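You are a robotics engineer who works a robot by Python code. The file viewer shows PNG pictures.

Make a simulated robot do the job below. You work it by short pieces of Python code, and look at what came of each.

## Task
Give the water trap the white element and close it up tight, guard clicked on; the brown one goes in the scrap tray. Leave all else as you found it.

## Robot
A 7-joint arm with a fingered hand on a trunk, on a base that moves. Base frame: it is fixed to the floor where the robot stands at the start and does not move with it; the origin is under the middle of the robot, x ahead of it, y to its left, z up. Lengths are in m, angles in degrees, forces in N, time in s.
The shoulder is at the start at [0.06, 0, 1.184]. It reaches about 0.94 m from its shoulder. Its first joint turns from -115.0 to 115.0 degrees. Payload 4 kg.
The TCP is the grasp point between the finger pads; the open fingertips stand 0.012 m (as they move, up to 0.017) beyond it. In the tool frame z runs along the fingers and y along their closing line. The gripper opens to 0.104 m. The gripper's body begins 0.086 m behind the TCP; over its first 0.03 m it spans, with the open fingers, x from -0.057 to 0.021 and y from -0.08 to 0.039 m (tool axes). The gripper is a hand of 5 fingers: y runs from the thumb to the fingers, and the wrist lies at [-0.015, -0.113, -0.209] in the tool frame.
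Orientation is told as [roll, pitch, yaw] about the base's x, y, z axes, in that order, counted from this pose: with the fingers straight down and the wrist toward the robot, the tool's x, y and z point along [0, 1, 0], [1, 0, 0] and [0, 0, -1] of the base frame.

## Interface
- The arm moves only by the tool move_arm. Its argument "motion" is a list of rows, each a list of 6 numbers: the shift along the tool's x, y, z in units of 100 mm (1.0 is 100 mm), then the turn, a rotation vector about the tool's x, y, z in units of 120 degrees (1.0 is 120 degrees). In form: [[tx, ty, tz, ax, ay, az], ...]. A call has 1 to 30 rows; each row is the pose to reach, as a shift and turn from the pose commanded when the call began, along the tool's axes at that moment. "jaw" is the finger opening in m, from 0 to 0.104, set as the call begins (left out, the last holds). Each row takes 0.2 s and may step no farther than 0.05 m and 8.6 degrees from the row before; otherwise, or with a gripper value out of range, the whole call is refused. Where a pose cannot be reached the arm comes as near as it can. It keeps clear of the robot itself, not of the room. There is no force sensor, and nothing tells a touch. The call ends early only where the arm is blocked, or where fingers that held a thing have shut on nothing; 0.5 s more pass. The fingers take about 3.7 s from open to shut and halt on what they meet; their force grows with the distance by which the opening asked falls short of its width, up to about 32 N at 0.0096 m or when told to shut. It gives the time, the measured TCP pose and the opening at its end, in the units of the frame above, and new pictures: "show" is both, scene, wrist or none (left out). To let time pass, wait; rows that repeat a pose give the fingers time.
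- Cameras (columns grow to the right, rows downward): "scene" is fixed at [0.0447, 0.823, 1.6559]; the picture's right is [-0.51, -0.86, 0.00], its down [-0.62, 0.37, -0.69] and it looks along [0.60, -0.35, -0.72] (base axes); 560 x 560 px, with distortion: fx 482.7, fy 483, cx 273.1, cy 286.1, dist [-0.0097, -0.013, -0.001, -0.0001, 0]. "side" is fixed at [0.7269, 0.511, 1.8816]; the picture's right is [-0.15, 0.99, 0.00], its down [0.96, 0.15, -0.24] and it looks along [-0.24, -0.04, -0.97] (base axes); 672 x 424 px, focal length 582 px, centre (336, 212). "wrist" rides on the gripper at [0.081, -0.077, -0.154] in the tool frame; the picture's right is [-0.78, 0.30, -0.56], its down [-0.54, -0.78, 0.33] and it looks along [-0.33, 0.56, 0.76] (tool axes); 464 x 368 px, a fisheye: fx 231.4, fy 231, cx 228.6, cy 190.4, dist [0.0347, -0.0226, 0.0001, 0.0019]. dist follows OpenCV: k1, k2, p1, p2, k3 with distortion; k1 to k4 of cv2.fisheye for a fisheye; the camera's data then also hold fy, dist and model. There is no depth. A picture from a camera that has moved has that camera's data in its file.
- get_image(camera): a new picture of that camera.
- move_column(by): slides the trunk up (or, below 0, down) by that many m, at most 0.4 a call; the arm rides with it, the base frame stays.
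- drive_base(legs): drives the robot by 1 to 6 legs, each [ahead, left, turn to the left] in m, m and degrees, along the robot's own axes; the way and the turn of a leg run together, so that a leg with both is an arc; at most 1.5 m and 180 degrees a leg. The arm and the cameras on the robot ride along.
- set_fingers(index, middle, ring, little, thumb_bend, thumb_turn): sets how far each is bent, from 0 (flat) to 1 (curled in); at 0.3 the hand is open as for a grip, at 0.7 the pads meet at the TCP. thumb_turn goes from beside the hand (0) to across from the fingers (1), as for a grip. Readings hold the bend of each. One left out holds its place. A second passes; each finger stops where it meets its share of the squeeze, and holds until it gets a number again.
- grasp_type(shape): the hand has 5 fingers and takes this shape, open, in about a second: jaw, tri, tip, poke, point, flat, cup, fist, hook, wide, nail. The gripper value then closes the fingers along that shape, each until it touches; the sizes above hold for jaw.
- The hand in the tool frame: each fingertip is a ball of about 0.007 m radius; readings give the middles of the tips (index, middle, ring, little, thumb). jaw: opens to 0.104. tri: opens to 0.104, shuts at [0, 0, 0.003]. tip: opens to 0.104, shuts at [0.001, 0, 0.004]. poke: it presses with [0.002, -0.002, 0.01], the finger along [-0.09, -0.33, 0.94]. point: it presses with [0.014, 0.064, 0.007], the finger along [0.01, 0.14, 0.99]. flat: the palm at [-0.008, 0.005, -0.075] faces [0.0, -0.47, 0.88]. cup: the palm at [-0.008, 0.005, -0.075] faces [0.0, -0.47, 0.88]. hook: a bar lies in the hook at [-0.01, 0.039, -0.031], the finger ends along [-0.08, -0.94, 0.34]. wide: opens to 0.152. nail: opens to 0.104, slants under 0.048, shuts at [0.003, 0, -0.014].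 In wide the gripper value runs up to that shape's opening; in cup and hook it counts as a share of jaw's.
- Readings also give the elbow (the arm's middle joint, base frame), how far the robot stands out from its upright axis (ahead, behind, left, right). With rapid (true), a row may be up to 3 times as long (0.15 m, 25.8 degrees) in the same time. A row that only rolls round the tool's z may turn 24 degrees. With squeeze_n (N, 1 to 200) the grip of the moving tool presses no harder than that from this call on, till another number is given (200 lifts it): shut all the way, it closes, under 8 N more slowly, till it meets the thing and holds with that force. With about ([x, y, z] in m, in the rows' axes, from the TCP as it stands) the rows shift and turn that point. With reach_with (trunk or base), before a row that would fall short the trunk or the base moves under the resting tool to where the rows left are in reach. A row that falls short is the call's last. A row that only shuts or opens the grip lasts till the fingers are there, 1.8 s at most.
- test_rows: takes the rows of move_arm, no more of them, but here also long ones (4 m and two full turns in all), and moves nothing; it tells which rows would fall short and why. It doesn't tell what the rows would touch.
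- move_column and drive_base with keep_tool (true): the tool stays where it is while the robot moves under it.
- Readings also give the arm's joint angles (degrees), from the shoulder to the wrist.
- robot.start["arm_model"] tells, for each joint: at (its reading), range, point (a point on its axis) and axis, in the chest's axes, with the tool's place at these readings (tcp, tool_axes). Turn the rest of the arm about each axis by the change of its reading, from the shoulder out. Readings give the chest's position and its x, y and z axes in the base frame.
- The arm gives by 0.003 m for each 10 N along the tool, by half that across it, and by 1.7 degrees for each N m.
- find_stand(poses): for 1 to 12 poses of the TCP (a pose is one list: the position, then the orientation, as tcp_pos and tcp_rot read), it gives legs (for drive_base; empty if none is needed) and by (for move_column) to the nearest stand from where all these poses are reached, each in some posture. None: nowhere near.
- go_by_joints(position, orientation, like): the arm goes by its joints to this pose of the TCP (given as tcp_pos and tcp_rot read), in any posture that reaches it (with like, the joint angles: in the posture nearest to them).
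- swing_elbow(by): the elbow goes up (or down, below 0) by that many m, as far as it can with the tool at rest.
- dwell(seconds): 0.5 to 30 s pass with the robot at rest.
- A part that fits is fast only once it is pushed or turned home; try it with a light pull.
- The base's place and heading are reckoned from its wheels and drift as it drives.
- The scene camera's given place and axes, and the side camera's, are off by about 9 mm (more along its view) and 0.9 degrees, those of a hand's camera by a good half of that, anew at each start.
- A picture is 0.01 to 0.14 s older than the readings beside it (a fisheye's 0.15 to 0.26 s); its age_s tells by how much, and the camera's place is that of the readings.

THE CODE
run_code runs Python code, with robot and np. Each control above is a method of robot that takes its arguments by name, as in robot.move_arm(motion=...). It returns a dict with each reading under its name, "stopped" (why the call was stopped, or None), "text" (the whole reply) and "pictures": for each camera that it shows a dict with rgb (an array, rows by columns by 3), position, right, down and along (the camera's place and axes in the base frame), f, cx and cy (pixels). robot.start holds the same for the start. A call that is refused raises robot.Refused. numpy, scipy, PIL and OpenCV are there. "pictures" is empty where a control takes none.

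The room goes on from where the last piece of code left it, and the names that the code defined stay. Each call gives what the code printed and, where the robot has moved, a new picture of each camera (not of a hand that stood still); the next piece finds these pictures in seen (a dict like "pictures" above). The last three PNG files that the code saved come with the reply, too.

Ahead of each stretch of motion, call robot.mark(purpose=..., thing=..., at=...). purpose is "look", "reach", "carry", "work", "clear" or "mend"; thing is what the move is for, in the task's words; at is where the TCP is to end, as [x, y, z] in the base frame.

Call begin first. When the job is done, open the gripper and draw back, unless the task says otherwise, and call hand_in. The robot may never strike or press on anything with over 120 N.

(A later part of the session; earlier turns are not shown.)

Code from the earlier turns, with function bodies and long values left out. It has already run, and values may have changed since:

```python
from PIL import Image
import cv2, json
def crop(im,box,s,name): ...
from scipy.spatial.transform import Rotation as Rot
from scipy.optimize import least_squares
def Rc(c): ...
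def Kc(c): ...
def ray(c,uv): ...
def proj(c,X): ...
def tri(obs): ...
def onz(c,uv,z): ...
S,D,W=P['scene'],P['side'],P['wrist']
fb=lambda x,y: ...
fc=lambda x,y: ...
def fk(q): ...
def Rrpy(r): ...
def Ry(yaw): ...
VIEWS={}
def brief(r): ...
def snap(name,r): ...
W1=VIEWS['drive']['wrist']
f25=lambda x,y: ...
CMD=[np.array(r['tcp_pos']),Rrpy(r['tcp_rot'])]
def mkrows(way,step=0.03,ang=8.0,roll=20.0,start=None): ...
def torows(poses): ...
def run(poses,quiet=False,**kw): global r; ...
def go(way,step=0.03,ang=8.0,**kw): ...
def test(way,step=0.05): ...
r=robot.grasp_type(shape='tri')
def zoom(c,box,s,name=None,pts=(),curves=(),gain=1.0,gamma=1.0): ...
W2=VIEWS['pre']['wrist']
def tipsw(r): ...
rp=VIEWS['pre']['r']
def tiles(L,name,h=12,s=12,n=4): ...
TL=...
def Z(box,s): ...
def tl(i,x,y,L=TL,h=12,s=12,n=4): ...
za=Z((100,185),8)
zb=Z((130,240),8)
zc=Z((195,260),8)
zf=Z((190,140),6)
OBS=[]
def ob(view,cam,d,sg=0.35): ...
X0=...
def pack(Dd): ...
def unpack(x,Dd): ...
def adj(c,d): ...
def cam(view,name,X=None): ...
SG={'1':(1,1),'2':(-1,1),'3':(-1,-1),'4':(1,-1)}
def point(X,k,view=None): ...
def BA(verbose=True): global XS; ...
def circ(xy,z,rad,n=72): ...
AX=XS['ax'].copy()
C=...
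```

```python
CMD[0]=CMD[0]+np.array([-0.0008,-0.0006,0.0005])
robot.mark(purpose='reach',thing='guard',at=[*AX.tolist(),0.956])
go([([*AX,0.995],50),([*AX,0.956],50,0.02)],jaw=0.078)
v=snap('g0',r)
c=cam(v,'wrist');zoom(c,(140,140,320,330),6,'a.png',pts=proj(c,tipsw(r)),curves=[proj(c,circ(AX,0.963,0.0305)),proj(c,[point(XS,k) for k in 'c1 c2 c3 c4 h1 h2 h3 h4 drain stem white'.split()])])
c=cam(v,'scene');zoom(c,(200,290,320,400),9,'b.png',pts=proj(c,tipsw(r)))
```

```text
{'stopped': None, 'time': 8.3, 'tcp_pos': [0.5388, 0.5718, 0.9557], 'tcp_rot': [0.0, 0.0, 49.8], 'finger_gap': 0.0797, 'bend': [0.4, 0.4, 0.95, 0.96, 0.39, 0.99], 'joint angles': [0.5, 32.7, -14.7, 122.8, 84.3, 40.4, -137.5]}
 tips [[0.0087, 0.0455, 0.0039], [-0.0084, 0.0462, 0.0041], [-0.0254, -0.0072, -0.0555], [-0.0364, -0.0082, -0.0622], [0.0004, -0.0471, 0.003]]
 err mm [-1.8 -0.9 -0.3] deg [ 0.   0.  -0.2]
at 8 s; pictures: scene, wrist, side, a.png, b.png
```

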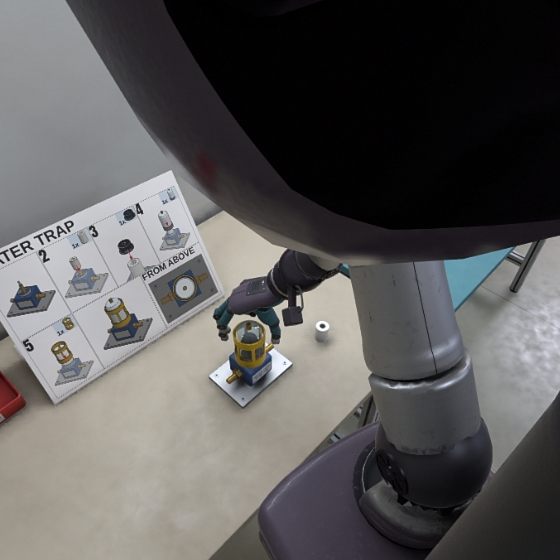

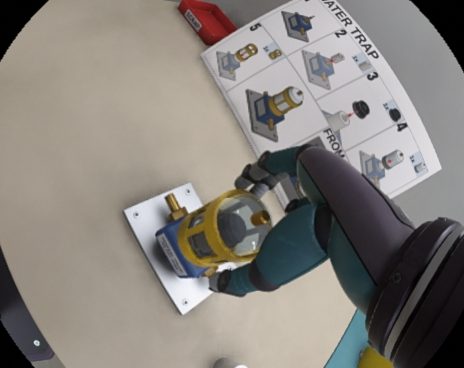

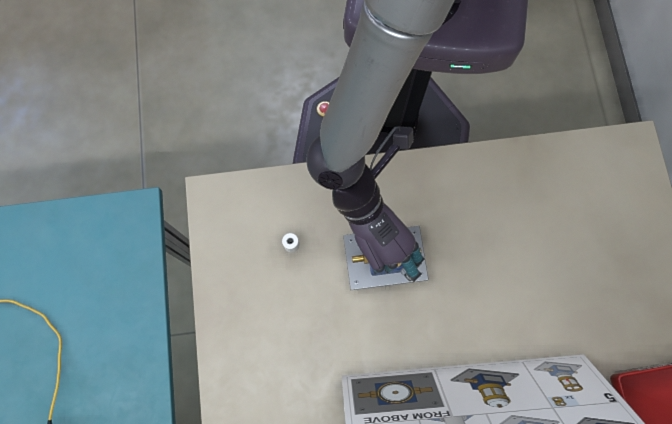

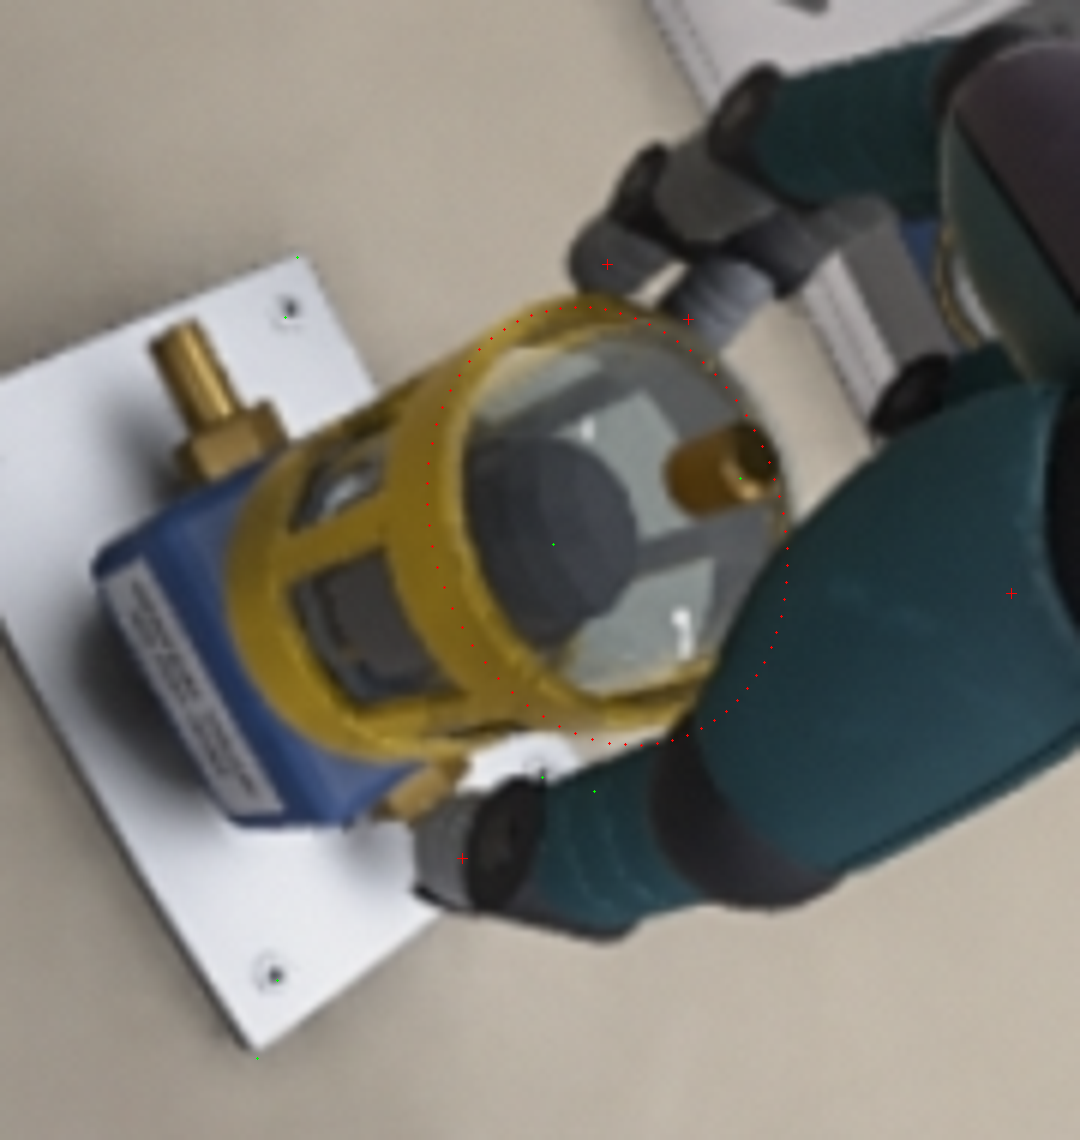

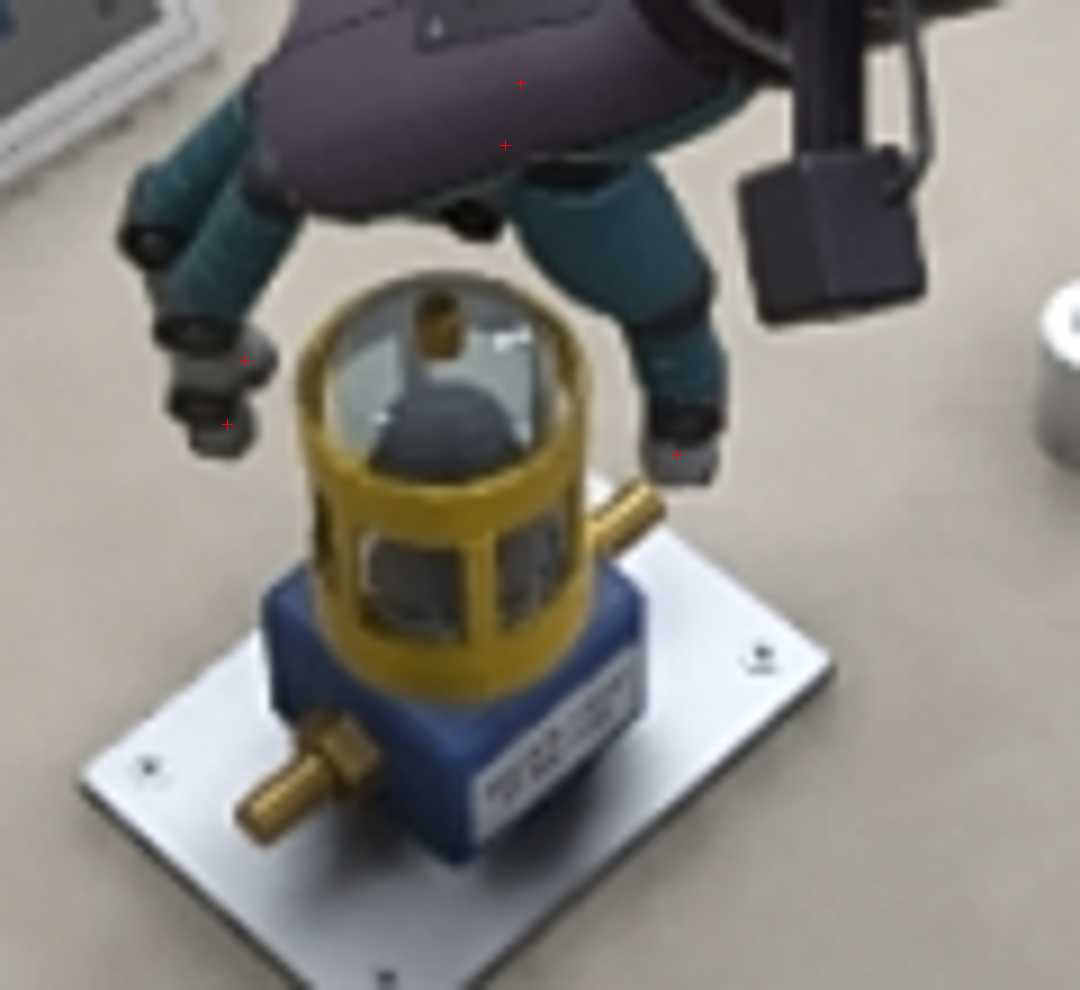

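```python
from scipy import ndimage as ndi
def gray(c): return c['rgb'].astype(np.float32).mean(2)
# card plane features, matched automatically between views
def cardframe(X):
    o=X['kR'];eu=X['kL']-X['kR'];L=np.linalg.norm(eu);eu=eu/L;ev=X['kTR']-X['kR'];ev=ev-eu*(ev@eu);H=np.linalg.norm(ev);return o,eu,ev/H,L,H
def rectcard(c,X,res=0.001):
    o,eu,ev,L,H=cardframe(X);u,v=np.meshgrid(np.arange(0,0.42,res),np.arange(0,0.30,res))
    uv=proj(c,o+u.reshape(-1,1)*eu+v.reshape(-1,1)*ev).astype(np.float32)
    return cv2.remap(gray(c),uv[:,0].reshape(u.shape),uv[:,1].reshape(u.shape),cv2.INTER_CUBIC)
REF=rectcard(cam(VIEWS['start'],'scene'),XS)
mask=(ndi.minimum_filter(REF,45)>1).astype(np.uint8);mask[:28]=0;mask[-28:]=0;mask[:,:28]=0;mask[:,-28:]=0
FE=cv2.goodFeaturesToTrack(cv2.GaussianBlur(REF,(0,0),1.5),24,0.03,35,mask=mask,blockSize=15).reshape(-1,2).astype(int)
_point=point
def point(X,k,view=None):
    if k[0]=='f' and k[1:].isdigit():
        o,eu,ev,L,H=cardframe(X);f=FE[int(k[1:])]*0.001;a=X['aff'];return o+eu*(f[0]*(1+a[0])+f[1]*a[1]+a[2]+X[k][0])+ev*(f[1]*(1+a[3])+f[0]*a[4]+a[5]+X[k][1])
    return _point(X,k,view)
def cardobs(view,cn):
    c=cam(VIEWS[view],cn);I=rectcard(c,XS);o,eu,ev,L,H=cardframe(XS);d={}
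    A=cv2.GaussianBlur(REF,(0,0),1.5);B=cv2.GaussianBlur(I,(0,0),1.5)
    for i,(x,y) in enumerate(FE):
        m=cv2.matchTemplate(B[y-27:y+28,x-27:x+28],A[y-19:y+20,x-19:x+20],cv2.TM_CCOEFF_NORMED);j,k=np.unravel_index(m.argmax(),m.shape)
        if m.max()>0.93 and 0<j<16 and 0<k<16:
            dx=k-8+0.5*(m[j,k-1]-m[j,k+1])/(m[j,k-1]-2*m[j,k]+m[j,k+1]);dy=j-8+0.5*(m[j-1,k]-m[j+1,k])/(m[j-1,k]-2*m[j,k]+m[j+1,k])
            d['f%d'%i]=proj(c,o+eu*(x+dx)*0.001+ev*(y+dy)*0.001)[0]
    return d
X0={k:v.copy() for k,v in XS.items()}
for i in range(len(FE)): X0['f%d'%i]=np.zeros(2)
def point(X,k,view=None):
    if k[0]=='f' and k[1:].isdigit():
        o,eu,ev,L,H=cardframe(X);f=FE[int(k[1:])]*0.001;return o+eu*(f[0]+X[k][0])+ev*(f[1]+X[k][1])
    return _point(X,k,view)
for view,cn in(('start','scene'),('start','side'),('drive','wrist'),('pre','wrist'),('g0','wrist')):
    d=cardobs(view,cn);print(view,cn,len(d));ob(view,cn,d,0.25)
z=Z((140,140),6);ob('g0','wrist',dict(c1=z(303,253),c3=z(257,1052),h1=z(291,307),h3=z(276,974),h4=z(541,771),drain=z(746,464)))
ob('g0','wrist',dict(tip0=z(610,259)),1.2)
z=Z((200,290),9);ob('g0','scene',dict(tip0=z(222,429),tip4=z(678,452)),0.7)
def BA(verbose=True):
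    global XS,X0
    for o in OBS:
        if o[1]=='wrist': X0.setdefault('v_'+o[0],np.zeros(6))
    G={}
    for i,o in enumerate(OBS):G.setdefault(o[:2],[]).append(i)
    UV=np.array([o[3] for o in OBS]);SGM=np.array([o[4] for o in OBS])[:,None]
    def res(x):
        X=unpack(x,X0);E=np.zeros_like(UV);pc={}
        o,eu,ev,L,H=cardframe(X)
        for i in range(len(FE)): f=FE[i]*0.001+X['f%d'%i];pc['f%d'%i]=o+eu*f[0]+ev*f[1]
        for (view,cn),I in G.items(): E[I]=proj(cam(view,cn,X),[pc[OBS[i][2]] if OBS[i][2] in pc else point(X,OBS[i][2],view) for i in I])
        R=list(((E-UV)/SGM).ravel())
        for k in('sc','si'):R+=list(X[k]/np.r_[[0.012]*3,[0.015]*3])
        R+=list(X['wr']/np.r_[[0.005]*3,[0.007]*3])
        for k in X:
            if k.startswith('v_'):R+=list(X[k]/np.r_[[0.0004]*3,[0.0015]*3])
            if k in pc:R+=list(X[k]/0.01)
        R+=list(X['pl'][:2]/0.0003)+[(X['kL'][2]-X['kR'][2])/0.0005]
        return np.array(R)
    s=least_squares(res,pack(X0),x_scale=0.01,loss='soft_l1',f_scale=2,max_nfev=25);XS=unpack(s.x,X0);sd=unpack(np.sqrt(np.diag(np.linalg.pinv(s.jac.T@s.jac))),X0)
    X0={k:v.copy() for k,v in XS.items()}
    for k in XS:
        if k[0]!='f' and k[0]!='k' and (verbose or not k.startswith('v_')): print(k,XS[k],'+-',sd[k])
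    for i,o in enumerate(OBS):
        e=s.fun[2*i:2*i+2]
        if np.hypot(*e)>2.2 or (verbose and o[2].startswith('tip')):print(o[:3],e*o[4])
    print('cost',s.cost,len(OBS))
BA()
```

```text
start scene 24
start side 10
drive wrist 24
pre wrist 18
g0 wrist 21
sc [ 0.007  -0.0034 -0.0052  0.0039  0.0027 -0.005 ] +- [0.0036 0.0028 0.0034 0.003  0.0041 0.0036]
si [ 0.0022 -0.0014 -0.0017  0.0036 -0.0004  0.0078] +- [0.0028 0.0033 0.0035 0.0032 0.0028 0.0047]
wr [-0.0067  0.0034 -0.0044 -0.0043 -0.0037  0.0033] +- [0.0007 0.001  0.0014 0.0031 0.0027 0.0038]
ax [0.5401 0.573 ] +- [0.0008 0.0005]
pl [-0.0002  0.      0.2734  0.8454  0.0499  0.0698  0.0382  0.0583  0.0025] +- [0.0003 0.0002 0.0049 0.0014 0.0003 0.0003 0.0002 0.0003 0.0006]
zd [0.9881] +- [0.0012]
zs [0.9469] +- [0.0014]
white [0.5405 0.4014 0.8778] +- [0.0013 0.001  0.0017]
tc [0.4411 0.1805 0.8356] +- [0.0023 0.0022 0.0029]
v_pre [-0.0001 -0.0008  0.0011 -0.0022  0.0024  0.0087] +- [0.0003 0.0005 0.0004 0.0014 0.0013 0.0015]
v_drive [ 0.0002  0.0001 -0.0005  0.0007 -0.0006 -0.0012] +- [0.0004 0.0004 0.0005 0.0013 0.0013 0.0014]
v_g0 [-0.0002  0.0006 -0.0002  0.0009 -0.0016 -0.0019] +- [0.0003 0.0004 0.0004 0.0012 0.0013 0.0014]
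('pre', 'wrist', 'stem') [-0.9134 -0.0534]
('pre', 'wrist', 'tip0') [-1.4212 -1.1748]
('pre', 'wrist', 'tip1') [-0.8799 -2.7444]
('pre', 'wrist', 'tip4') [-0.4736  1.5222]
('pre', 'scene', 'tip0') [-0.4359 -0.1531]
('pre', 'scene', 'tip4') [0.0913 0.0029]
('g0', 'wrist', 'f14') [0.2164 0.6294]
('g0', 'wrist', 'tip0') [ 0.0563 -0.1707]
('g0', 'scene', 'tip0') [ 0.6405 -0.4359]
('g0', 'scene', 'tip4') [-0.0825  0.2095]
cost 56.454477997847526 160
at 8 s; pictures: none, as the robot has not moved
```

```python
print(seen['wrist']['position'],VIEWS['g0']['wrist']['position'],Rc(seen['wrist'])-Rc(VIEWS['g0']['wrist']))
print(cv2.phaseCorrelate(gray(seen['wrist'])[170:320,110:200].astype(float),gray(VIEWS['g0']['wrist'])[170:320,110:200].astype(float)))
AX=np.array([0.5402,0.5729])
CMD[0]=CMD[0]+np.array([-0.0015,-0.0009,-0.0002])
robot.mark(purpose='reach',thing='guard',at=[*AX.tolist(),0.957])
p=(np.r_[AX,0.957],Ry(50))
run([p]*6,jaw=0.0)
```

```text
[0.4287 0.5669 1.1099] [0.4287 0.5669 1.1099] [[0. 0. 0.]
 [0. 0. 0.]
 [0. 0. 0.]]
((0.004961405817851983, 0.018760221573856484), 0.9974725878757764)
{'stopped': None, 'time': 10.1, 'tcp_pos': [0.5397, 0.5725, 0.9572], 'tcp_rot': [0.0, 0.0, 49.8], 'finger_gap': 0.0529, 'bend': [0.49, 0.5, 0.95, 0.96, 0.49, 1.0], 'joint angles': [0.4, 32.5, -14.8, 122.6, 83.9, 40.4, -136.9]}
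 tips [[0.0087, 0.0343, 0.0039], [-0.0089, 0.0333, 0.0038], [-0.0254, -0.0072, -0.0555], [-0.0364, -0.0082, -0.0622], [0.0003, -0.035, 0.003]]
 err mm [-0.5 -0.4  0.2] deg [ 0.   0.  -0.2]
at 10 s; pictures: scene, wrist, side
```

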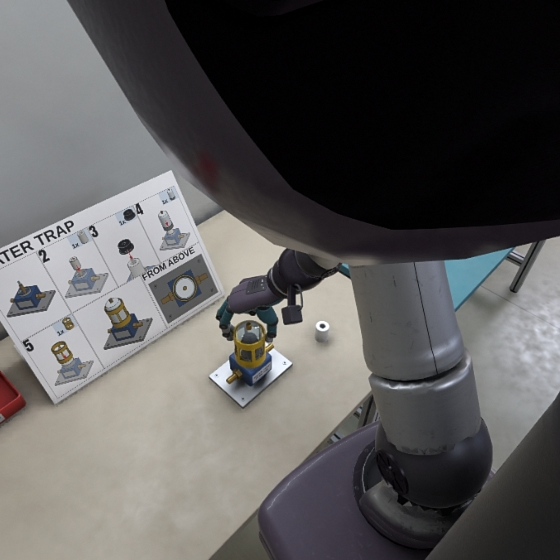

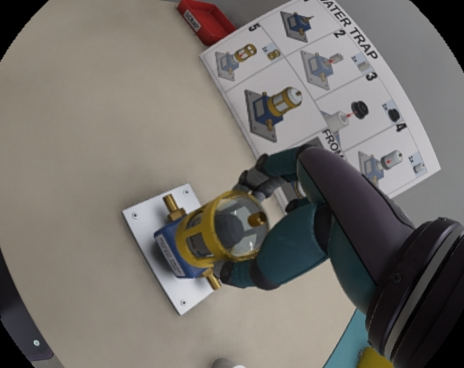

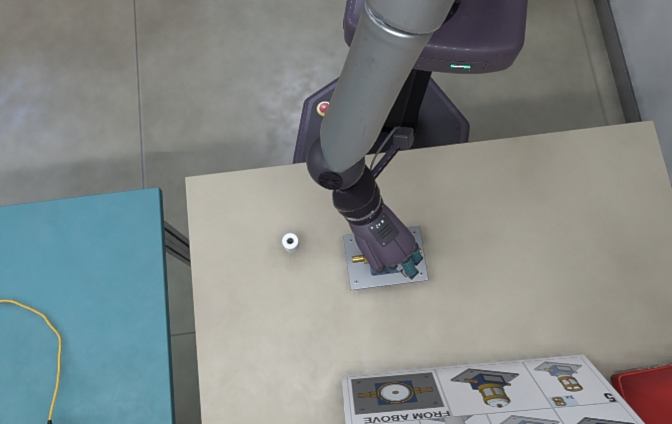

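```python
VIEWS['g1']=dict(r=r,**seen)
robot.mark(purpose='work',thing='guard',at=[*AX.tolist(),0.969])
go([([*AX,0.969],50,0.003)])
v=snap('g2',r)
def look(v,wb=(130,140,320,330),sb=(200,290,320,400),curves=(),ws=6,ss=9):
    c=cam(v,'wrist');zoom(c,wb,ws,'a.png',curves=[proj(c,x) for x in curves])
    c=cam(v,'scene');zoom(c,sb,ss,'b.png',curves=[proj(c,x) for x in curves])
look(v)
```

```text
{'stopped': None, 'time': 11.5, 'tcp_pos': [0.5414, 0.5728, 0.9682], 'tcp_rot': [-0.1, 0.0, 49.9], 'finger_gap': 0.0418, 'bend': [0.51, 0.52, 1.0, 1.0, 0.55, 1.0], 'joint angles': [-0.2, 30.7, -15.4, 122.5, 81.3, 40.6, -133.8]}
 tips [[0.0091, 0.032, 0.0046], [-0.008, 0.0306, 0.0042], [-0.0248, -0.0061, -0.0648], [-0.0372, -0.0063, -0.0698], [-0.0008, -0.033, 0.0036]]
 err mm [ 1.2 -0.1 -0.8] deg [-0.06 -0.08 -0.1 ]
at 11 s; pictures: scene, wrist, side, a.png, b.png
```

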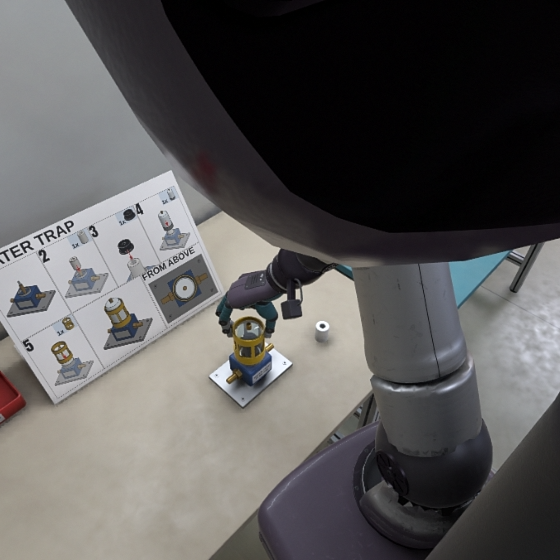

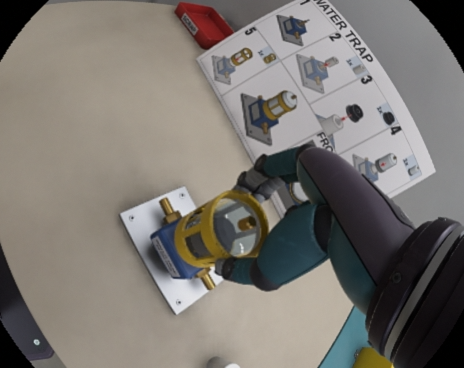

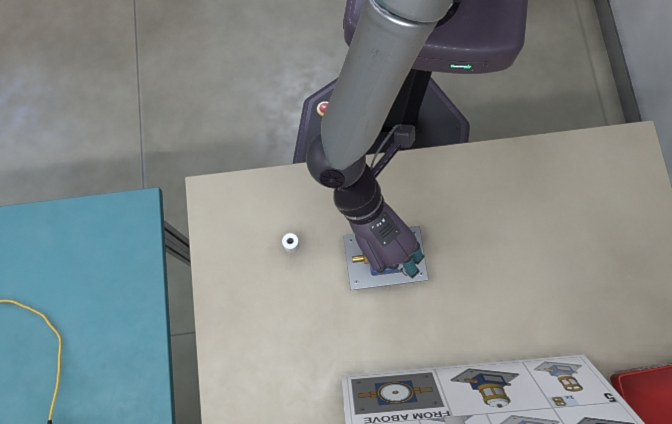

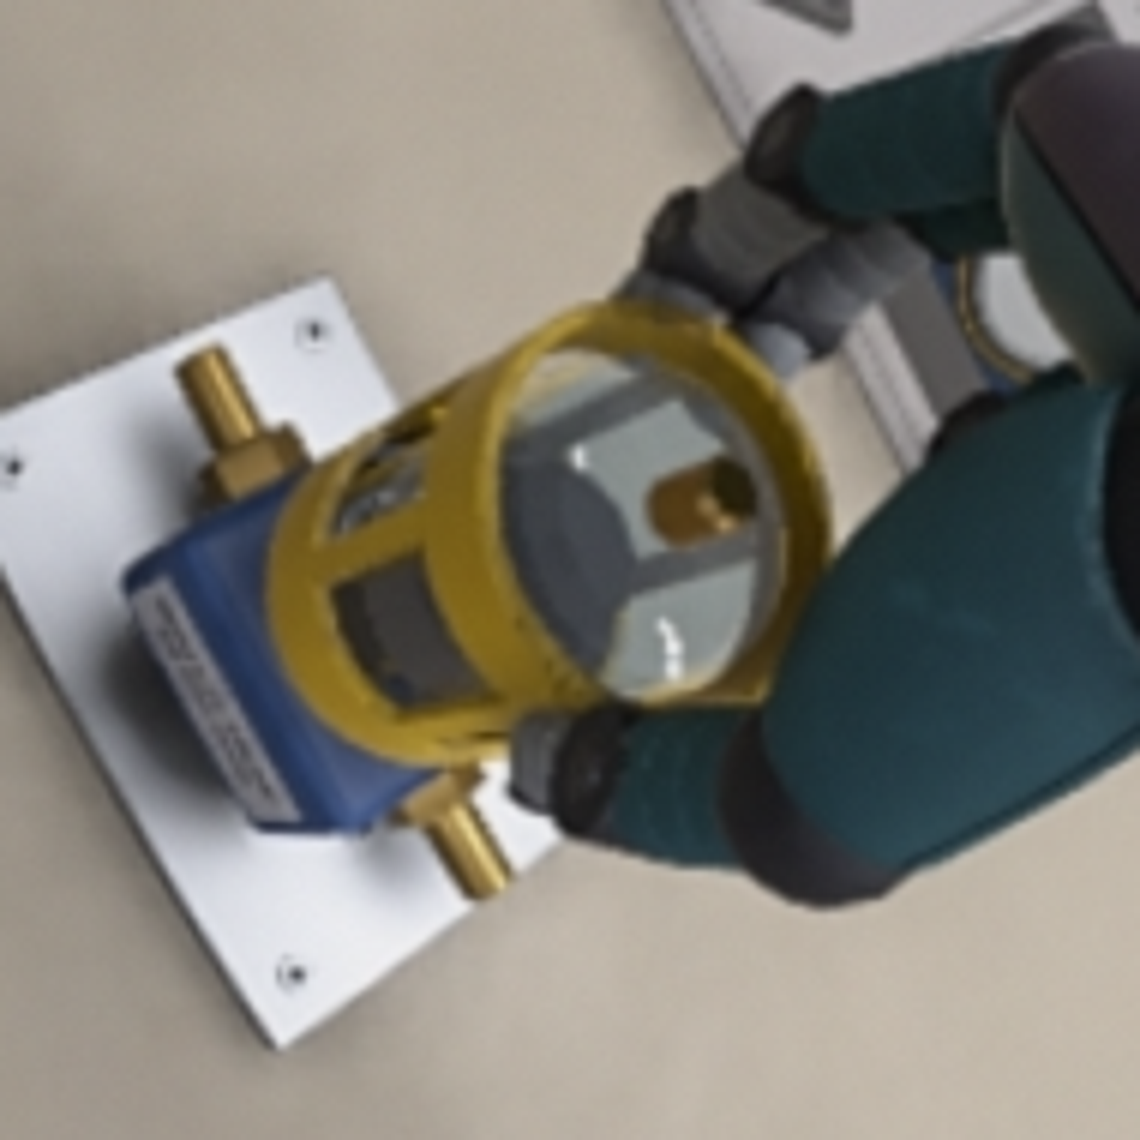

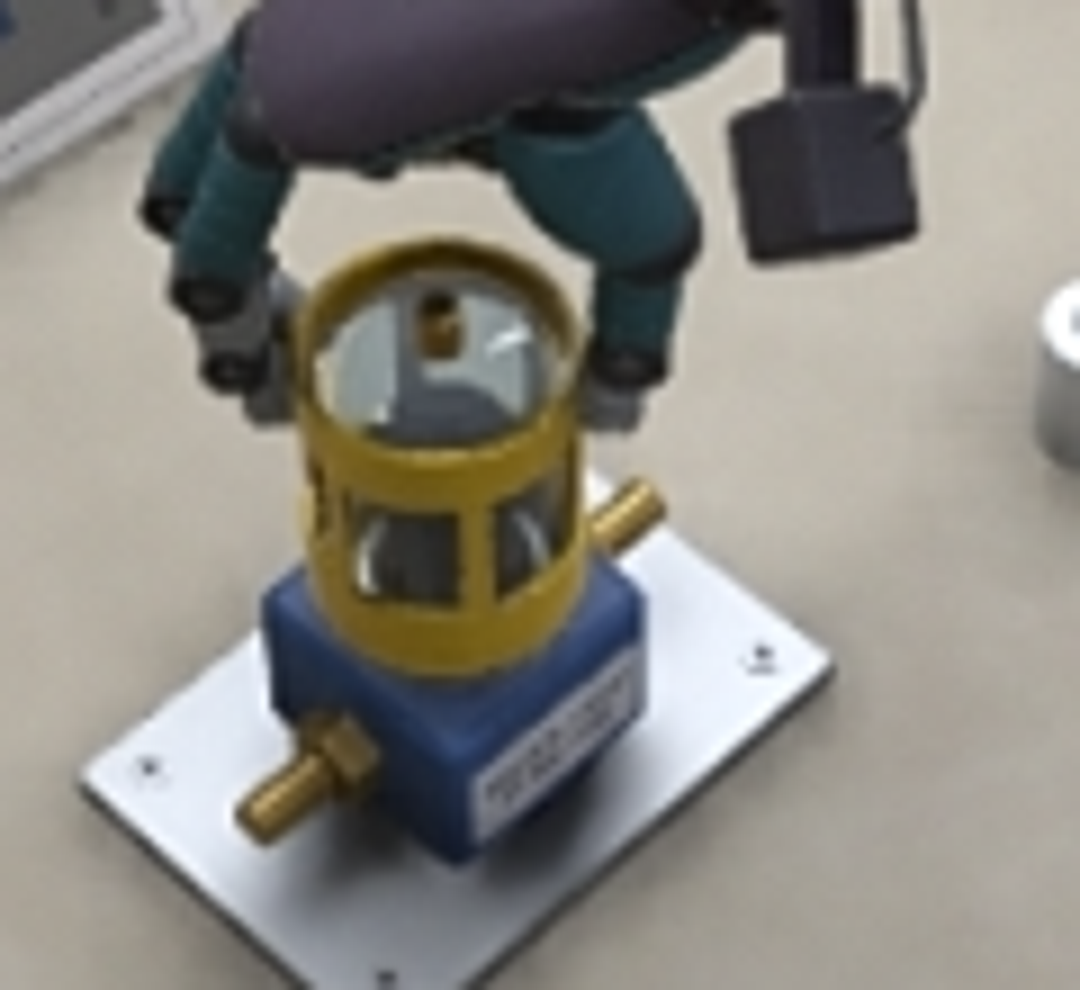

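```python
def arc(a,b,zt,yaw0,yaw1=None,step=0.035,slow=0.012,rad=0.03,up=0.02):
    """from a straight up to zt, over, and straight down to b, with rounded corners above zt"""
    a=np.array(a,float);b=np.array(b,float);yaw1=yaw0 if yaw1 is None else yaw1
    d=b[:2]-a[:2];L=np.linalg.norm(d);u=d/L;rad=min(rad,L/2.5)
    za,zb=zt if isinstance(zt,tuple) else (zt,zt)
    A=np.r_[a[:2],za];B=np.r_[b[:2],zb];h=max(za,zb)+0.03
    t=np.linspace(0,1,200)[:,None];Cv=(1-t)**3*A+3*t*(1-t)**2*np.r_[a[:2],h]+3*t**2*(1-t)*np.r_[b[:2],h]+t**3*B
    s=np.r_[0,np.cumsum(np.linalg.norm(np.diff(Cv,axis=0),axis=1))];n=max(int(np.ceil(s[-1]/step)),int(np.ceil(abs(yaw1-yaw0)/8)))
    way=[(A,yaw0,up)] if za>a[2]+1e-4 else []
    for i in range(1,n+1): way.append((np.array([np.interp(s[-1]*i/n,s,Cv[:,k]) for k in range(3)]),yaw0+(yaw1-yaw0)*i/n,0.049))
    if zb>b[2]+1e-4: way.append((b,yaw1,slow))
    return way
GP=np.array([0.53,0.76])
robot.mark(purpose='carry',thing='guard',at=[*GP.tolist(),0.902])
go(arc(CMD[0],[*GP,0.915],(1.06,0.94),50))
v=snap('g3',r)
look(v,sb=(100,310,220,430),curves=[circ(r['tcp_pos'],r['tcp_pos'][2]+0.006,0.030),circ(r['tcp_pos'],r['tcp_pos'][2]-0.064,0.030)])
```

```text
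{'stopped': None, 'time': 15.2, 'tcp_pos': [0.5317, 0.7595, 0.9139], 'tcp_rot': [-0.1, 0.1, 49.8], 'finger_gap': 0.0414, 'bend': [0.51, 0.54, 1.0, 1.0, 0.55, 1.0], 'joint angles': [-25.7, 39.2, -7.3, 122.2, 123.1, 26.3, -148.8]}
 tips [[0.0092, 0.0318, 0.0038], [-0.0087, 0.0293, 0.0027], [-0.0251, -0.004, -0.0656], [-0.0372, -0.0049, -0.0711], [-0.0008, -0.033, 0.0036]]
 err mm [ 1.7 -0.5 -1.1] deg [-0.14 -0.01 -0.2 ]
at 15 s; pictures: scene, wrist, side, a.png, b.png
```

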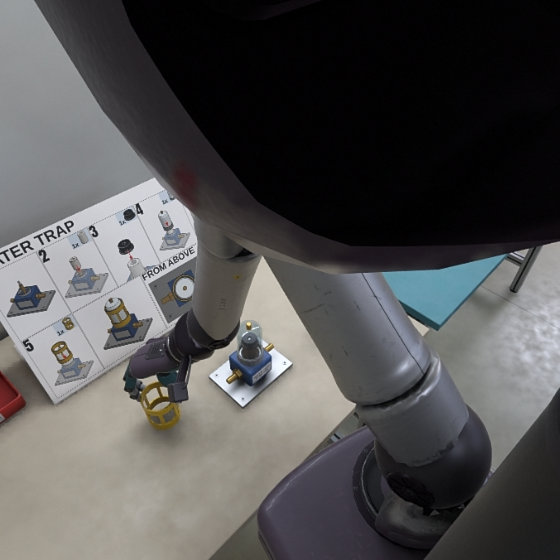

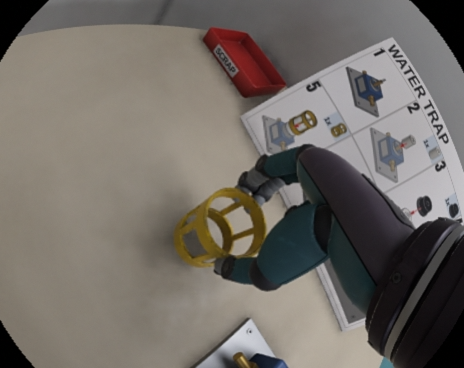

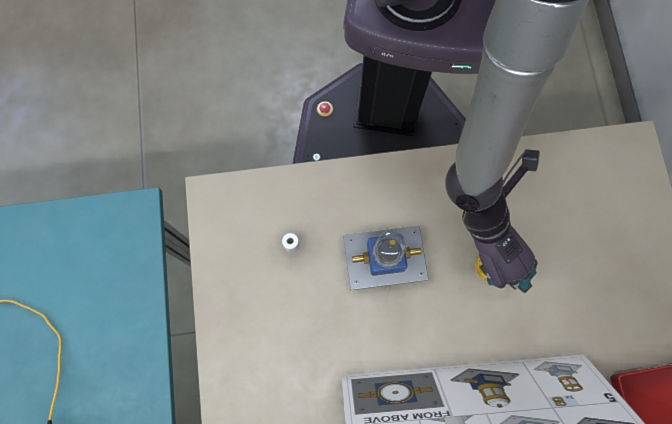

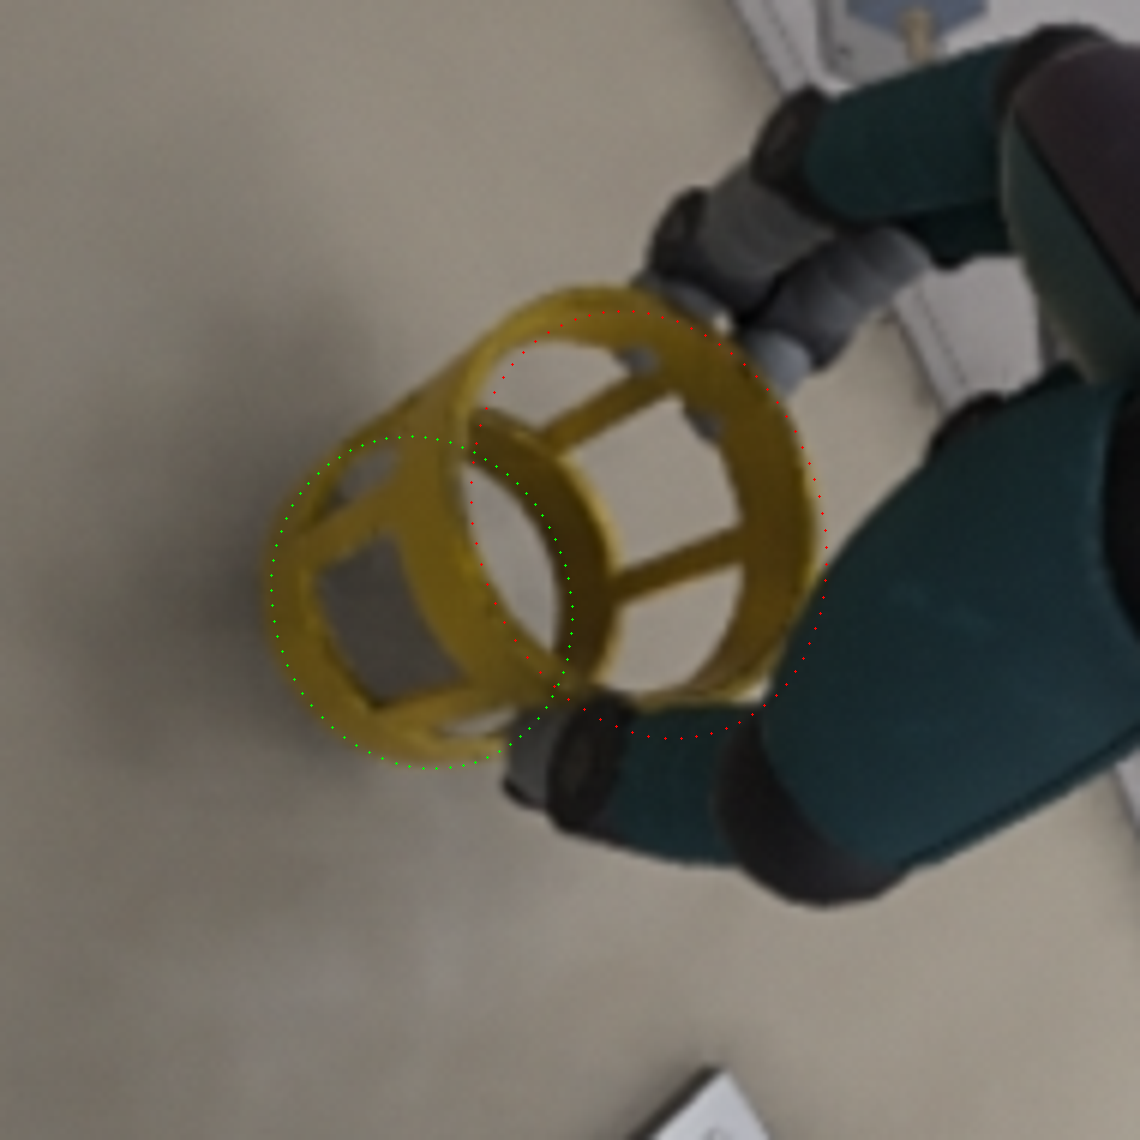

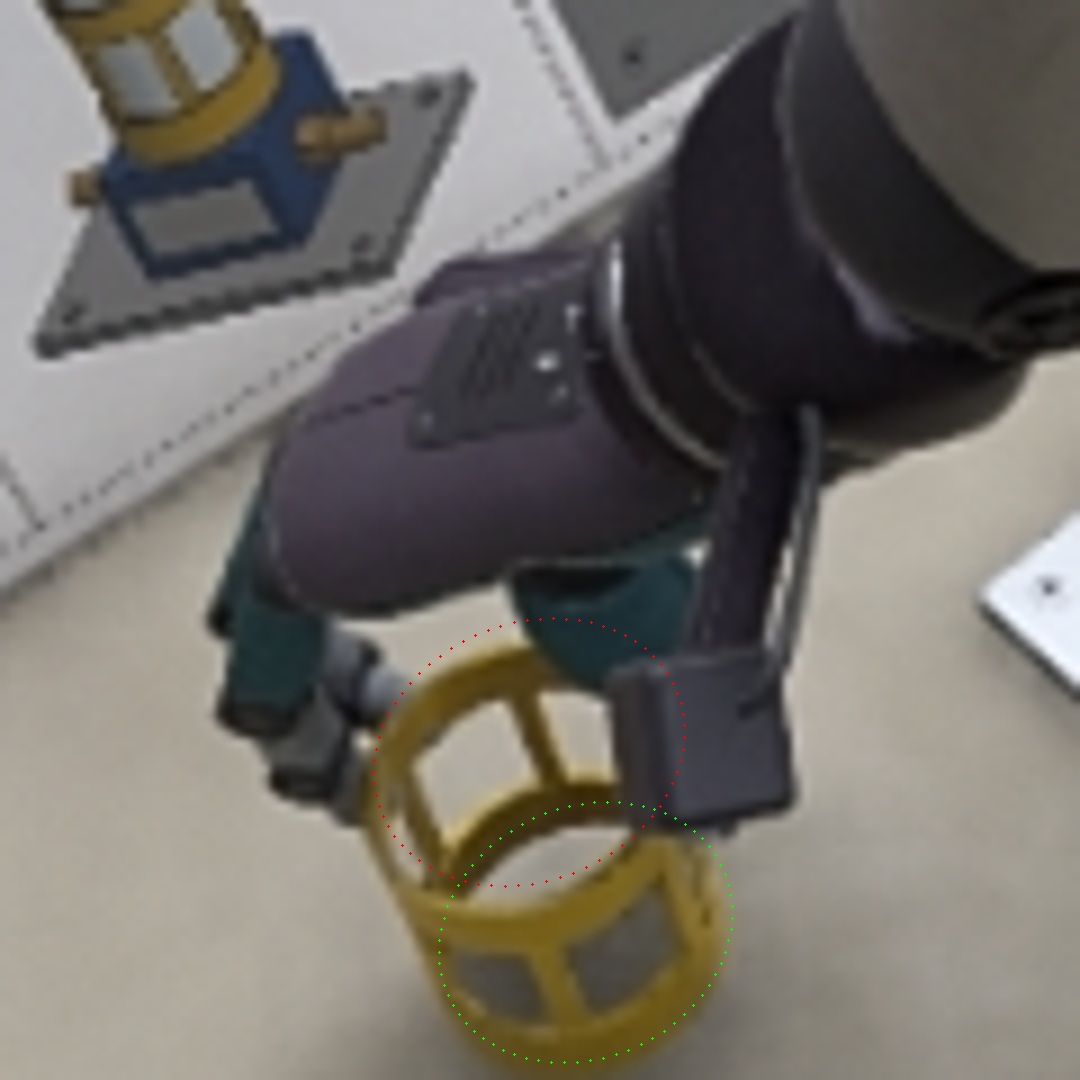

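```python
C=[circ(AX,0.965,0.024),circ(AX,0.894,0.025),circ(AX,0.906,0.025),circ(AX,0.946,0.013)]
c=cam(v,'scene');zoom(c,(220,310,285,390),14,'a.png');zoom(c,(220,310,285,390),14,'b.png',curves=[proj(c,x) for x in C])
c=cam(v,'side');zoom(c,(350,220,430,285),14,'c.png',curves=[proj(c,x) for x in C])
```

```text
at 15 s; pictures: a.png, b.png, c.png
```

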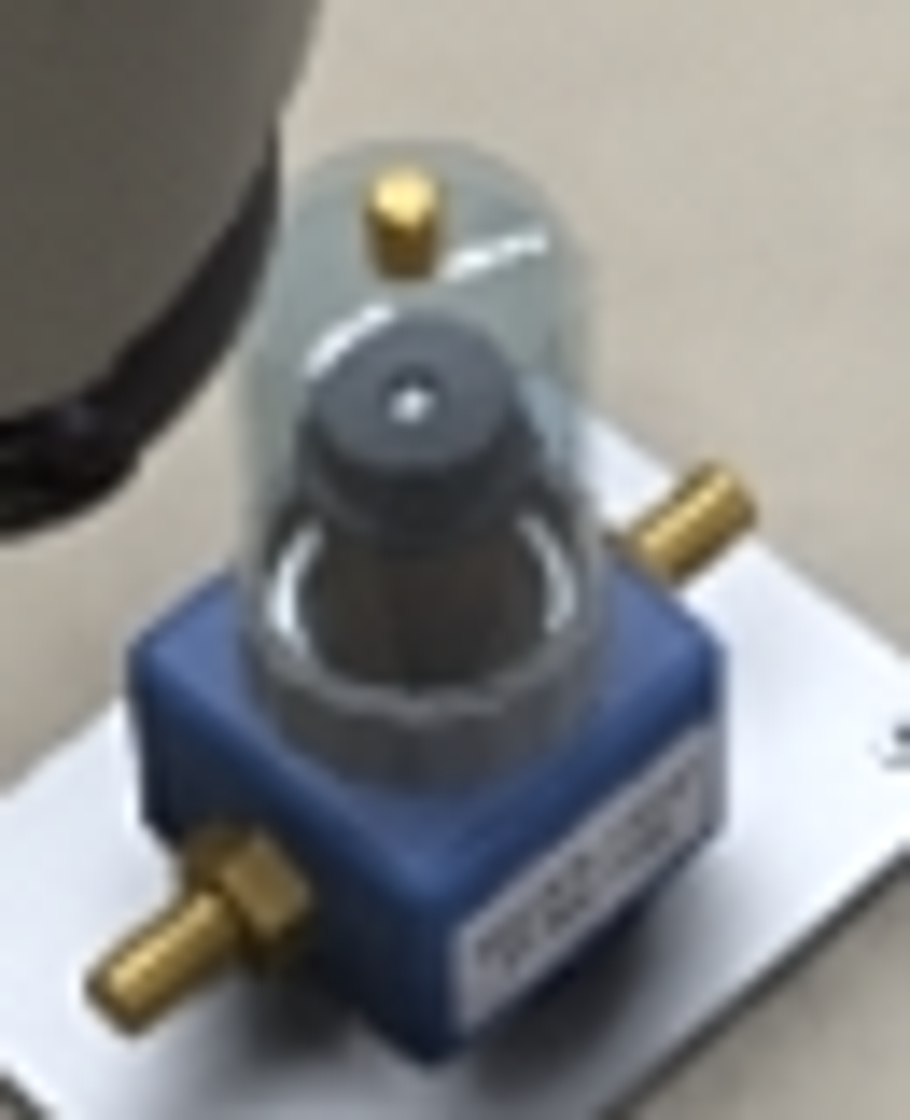

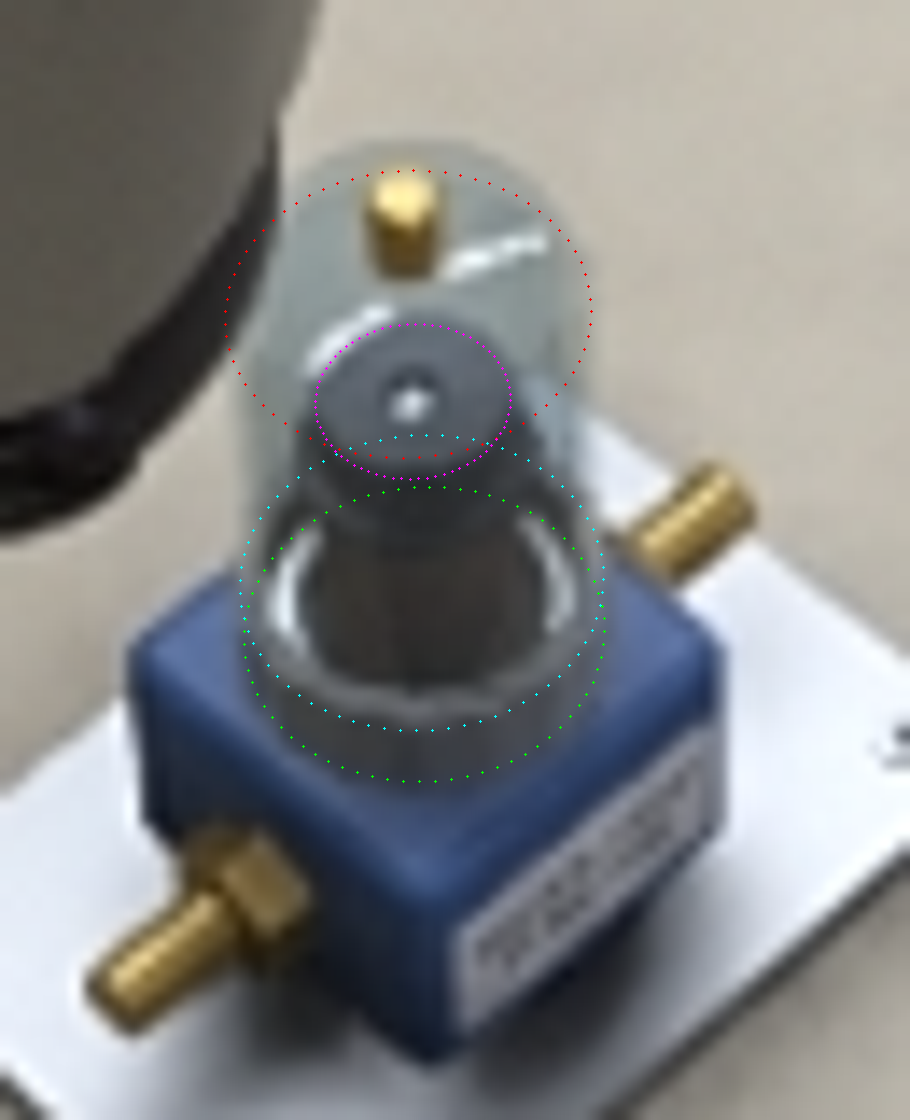

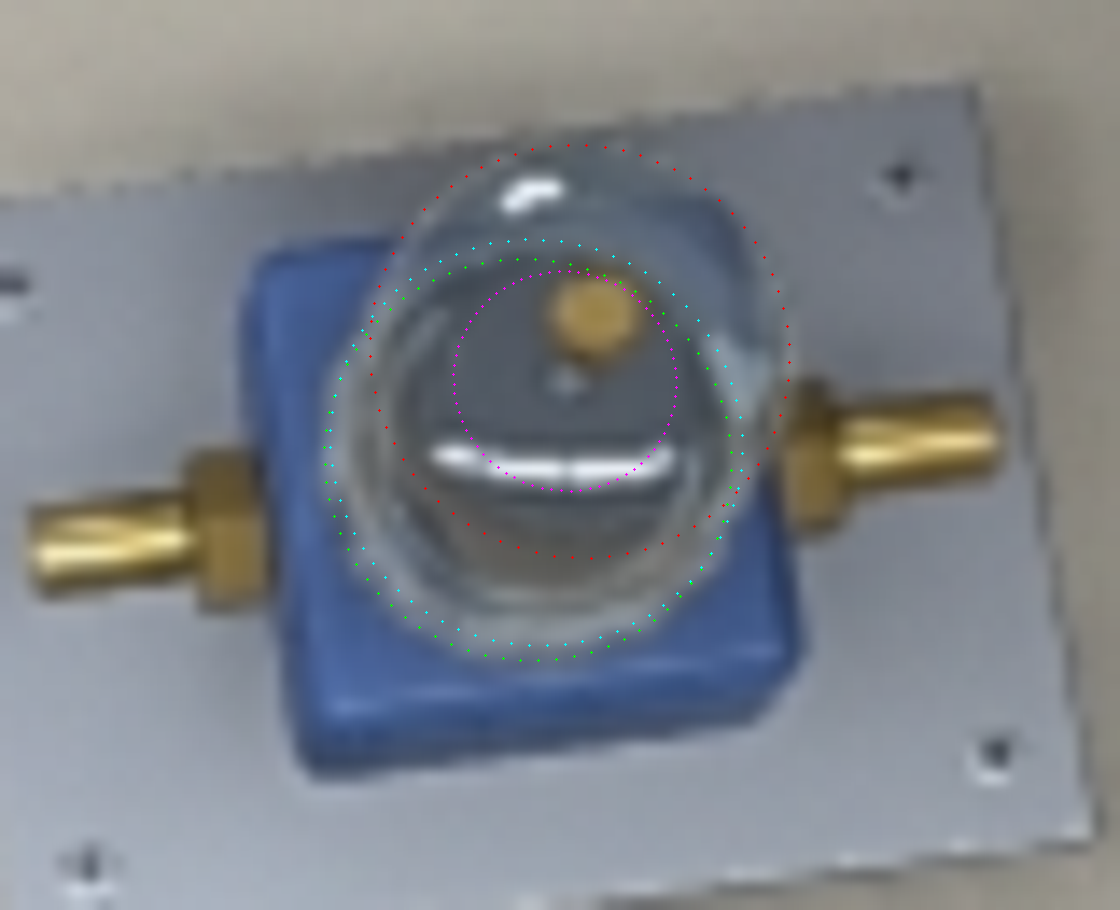

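```python
go([([*GP,0.9025],50,0.005)])
VIEWS['g4']=snap('g4',r)
robot.mark(purpose='clear',thing='guard',at=[*GP.tolist(),0.93])
run([(CMD[0],CMD[1])],jaw=0.076)
snap('g5',r)
```

```text
{'stopped': None, 'time': 16.1, 'tcp_pos': [0.5321, 0.7594, 0.9023], 'tcp_rot': [-0.1, 0.1, 49.8], 'finger_gap': 0.0414, 'bend': [0.51, 0.54, 1.0, 1.0, 0.55, 1.0], 'joint angles': [-26.6, 41.5, -8.4, 121.8, 125.7, 28.0, -151.0]}
 tips [[0.0092, 0.0318, 0.0038], [-0.0087, 0.0293, 0.0027], [-0.0251, -0.004, -0.0656], [-0.0372, -0.0049, -0.0711], [-0.0006, -0.0336, 0.0033]]
 err mm [ 2.1 -0.6 -0.2] deg [-0.14 -0.01 -0.2 ]
{'stopped': None, 'time': 17.5, 'tcp_pos': [0.5312, 0.7607, 0.9019], 'tcp_rot': [-0.1, 0.0, 49.8], 'finger_gap': 0.0769, 'bend': [0.41, 0.41, 0.96, 0.97, 0.41, 0.99], 'joint angles': [-26.7, 41.7, -8.5, 121.9, 126.0, 28.1, -151.3]}
 tips [[0.0094, 0.0442, 0.0042], [-0.0094, 0.0451, 0.0036], [-0.025, -0.0065, -0.0568], [-0.0368, -0.0083, -0.0633], [0.0002, -0.0461, 0.0039]]
 err mm [ 1.2  0.7 -0.6] deg [-0.06 -0.08 -0.2 ]
at 17 s; pictures: scene, wrist, side
```

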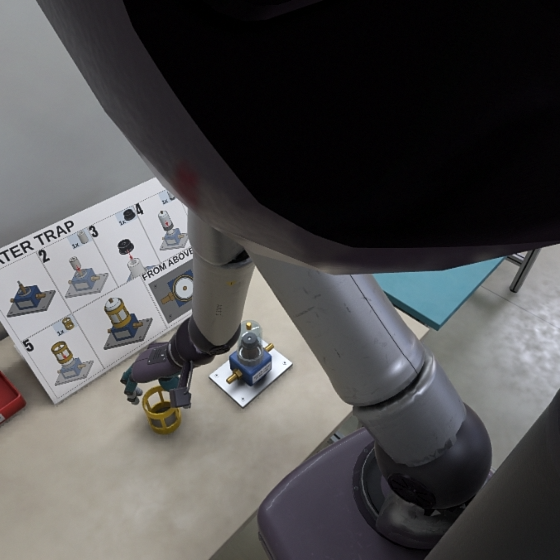

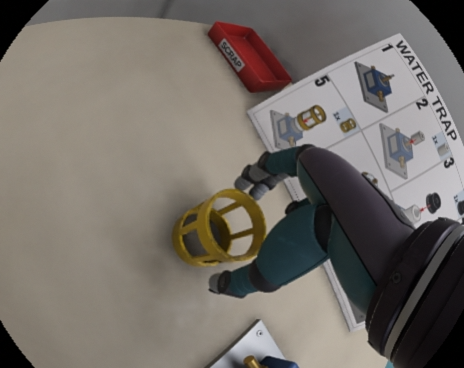

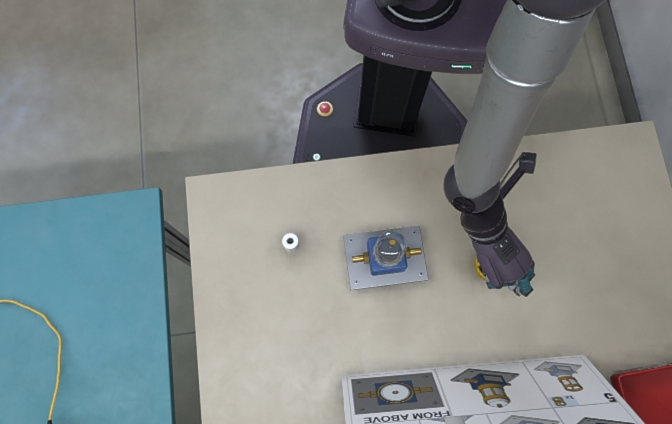

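```python
VIEWS['g5']=dict(r=r,**seen)
CMD[0]=CMD[0]+np.array([0.0008,0.0,-0.0005])
robot.mark(purpose='reach',thing='bowl of the water trap',at=[*AX.tolist(),0.952])
go(arc(CMD[0],[*AX,0.952],(0.975,1.005),50,45,slow=0.02,up=0.025),jaw=0.068)
print(robot.test_rows(motion=[[0,0,0,0,0,-a/120] for a in range(15,286,15)])['text'])
```

```text
{'stopped': None, 'time': 20.6, 'tcp_pos': [0.5415, 0.5741, 0.9515], 'tcp_rot': [0.2, -0.3, 45.1], 'finger_gap': 0.0681, 'bend': [0.44, 0.44, 0.95, 0.96, 0.44, 0.99], 'joint angles': [2.8, 32.4, -11.3, 124.2, 89.1, 36.7, -138.4]}
 tips [[0.0086, 0.041, 0.0038], [-0.008, 0.0407, 0.0038], [-0.0246, -0.007, -0.055], [-0.0364, -0.0085, -0.0623], [-0.0003, -0.0425, 0.0033]]
 err mm [ 1.3  1.2 -0.5] deg [ 0.35 -0.07  0.1 ]
would fall short: row 14, 15, 16, 17, 18, 19 (row 14: joint 6, 7 at its end (1 is at the shoulder); short by 0.002 m and 17.0 degrees; another posture of the arm reaches the last pose; with reach_with the robot looks for a place from which the rows are in reach)
fingertips at the last pose, as now bent (base frame): [[0.581, 0.56, 0.948], [0.572, 0.546, 0.948], [0.522, 0.555, 1.007], [0.516, 0.546, 1.014], [0.504, 0.594, 0.949]]
at 21 s; pictures: scene, wrist, side
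```

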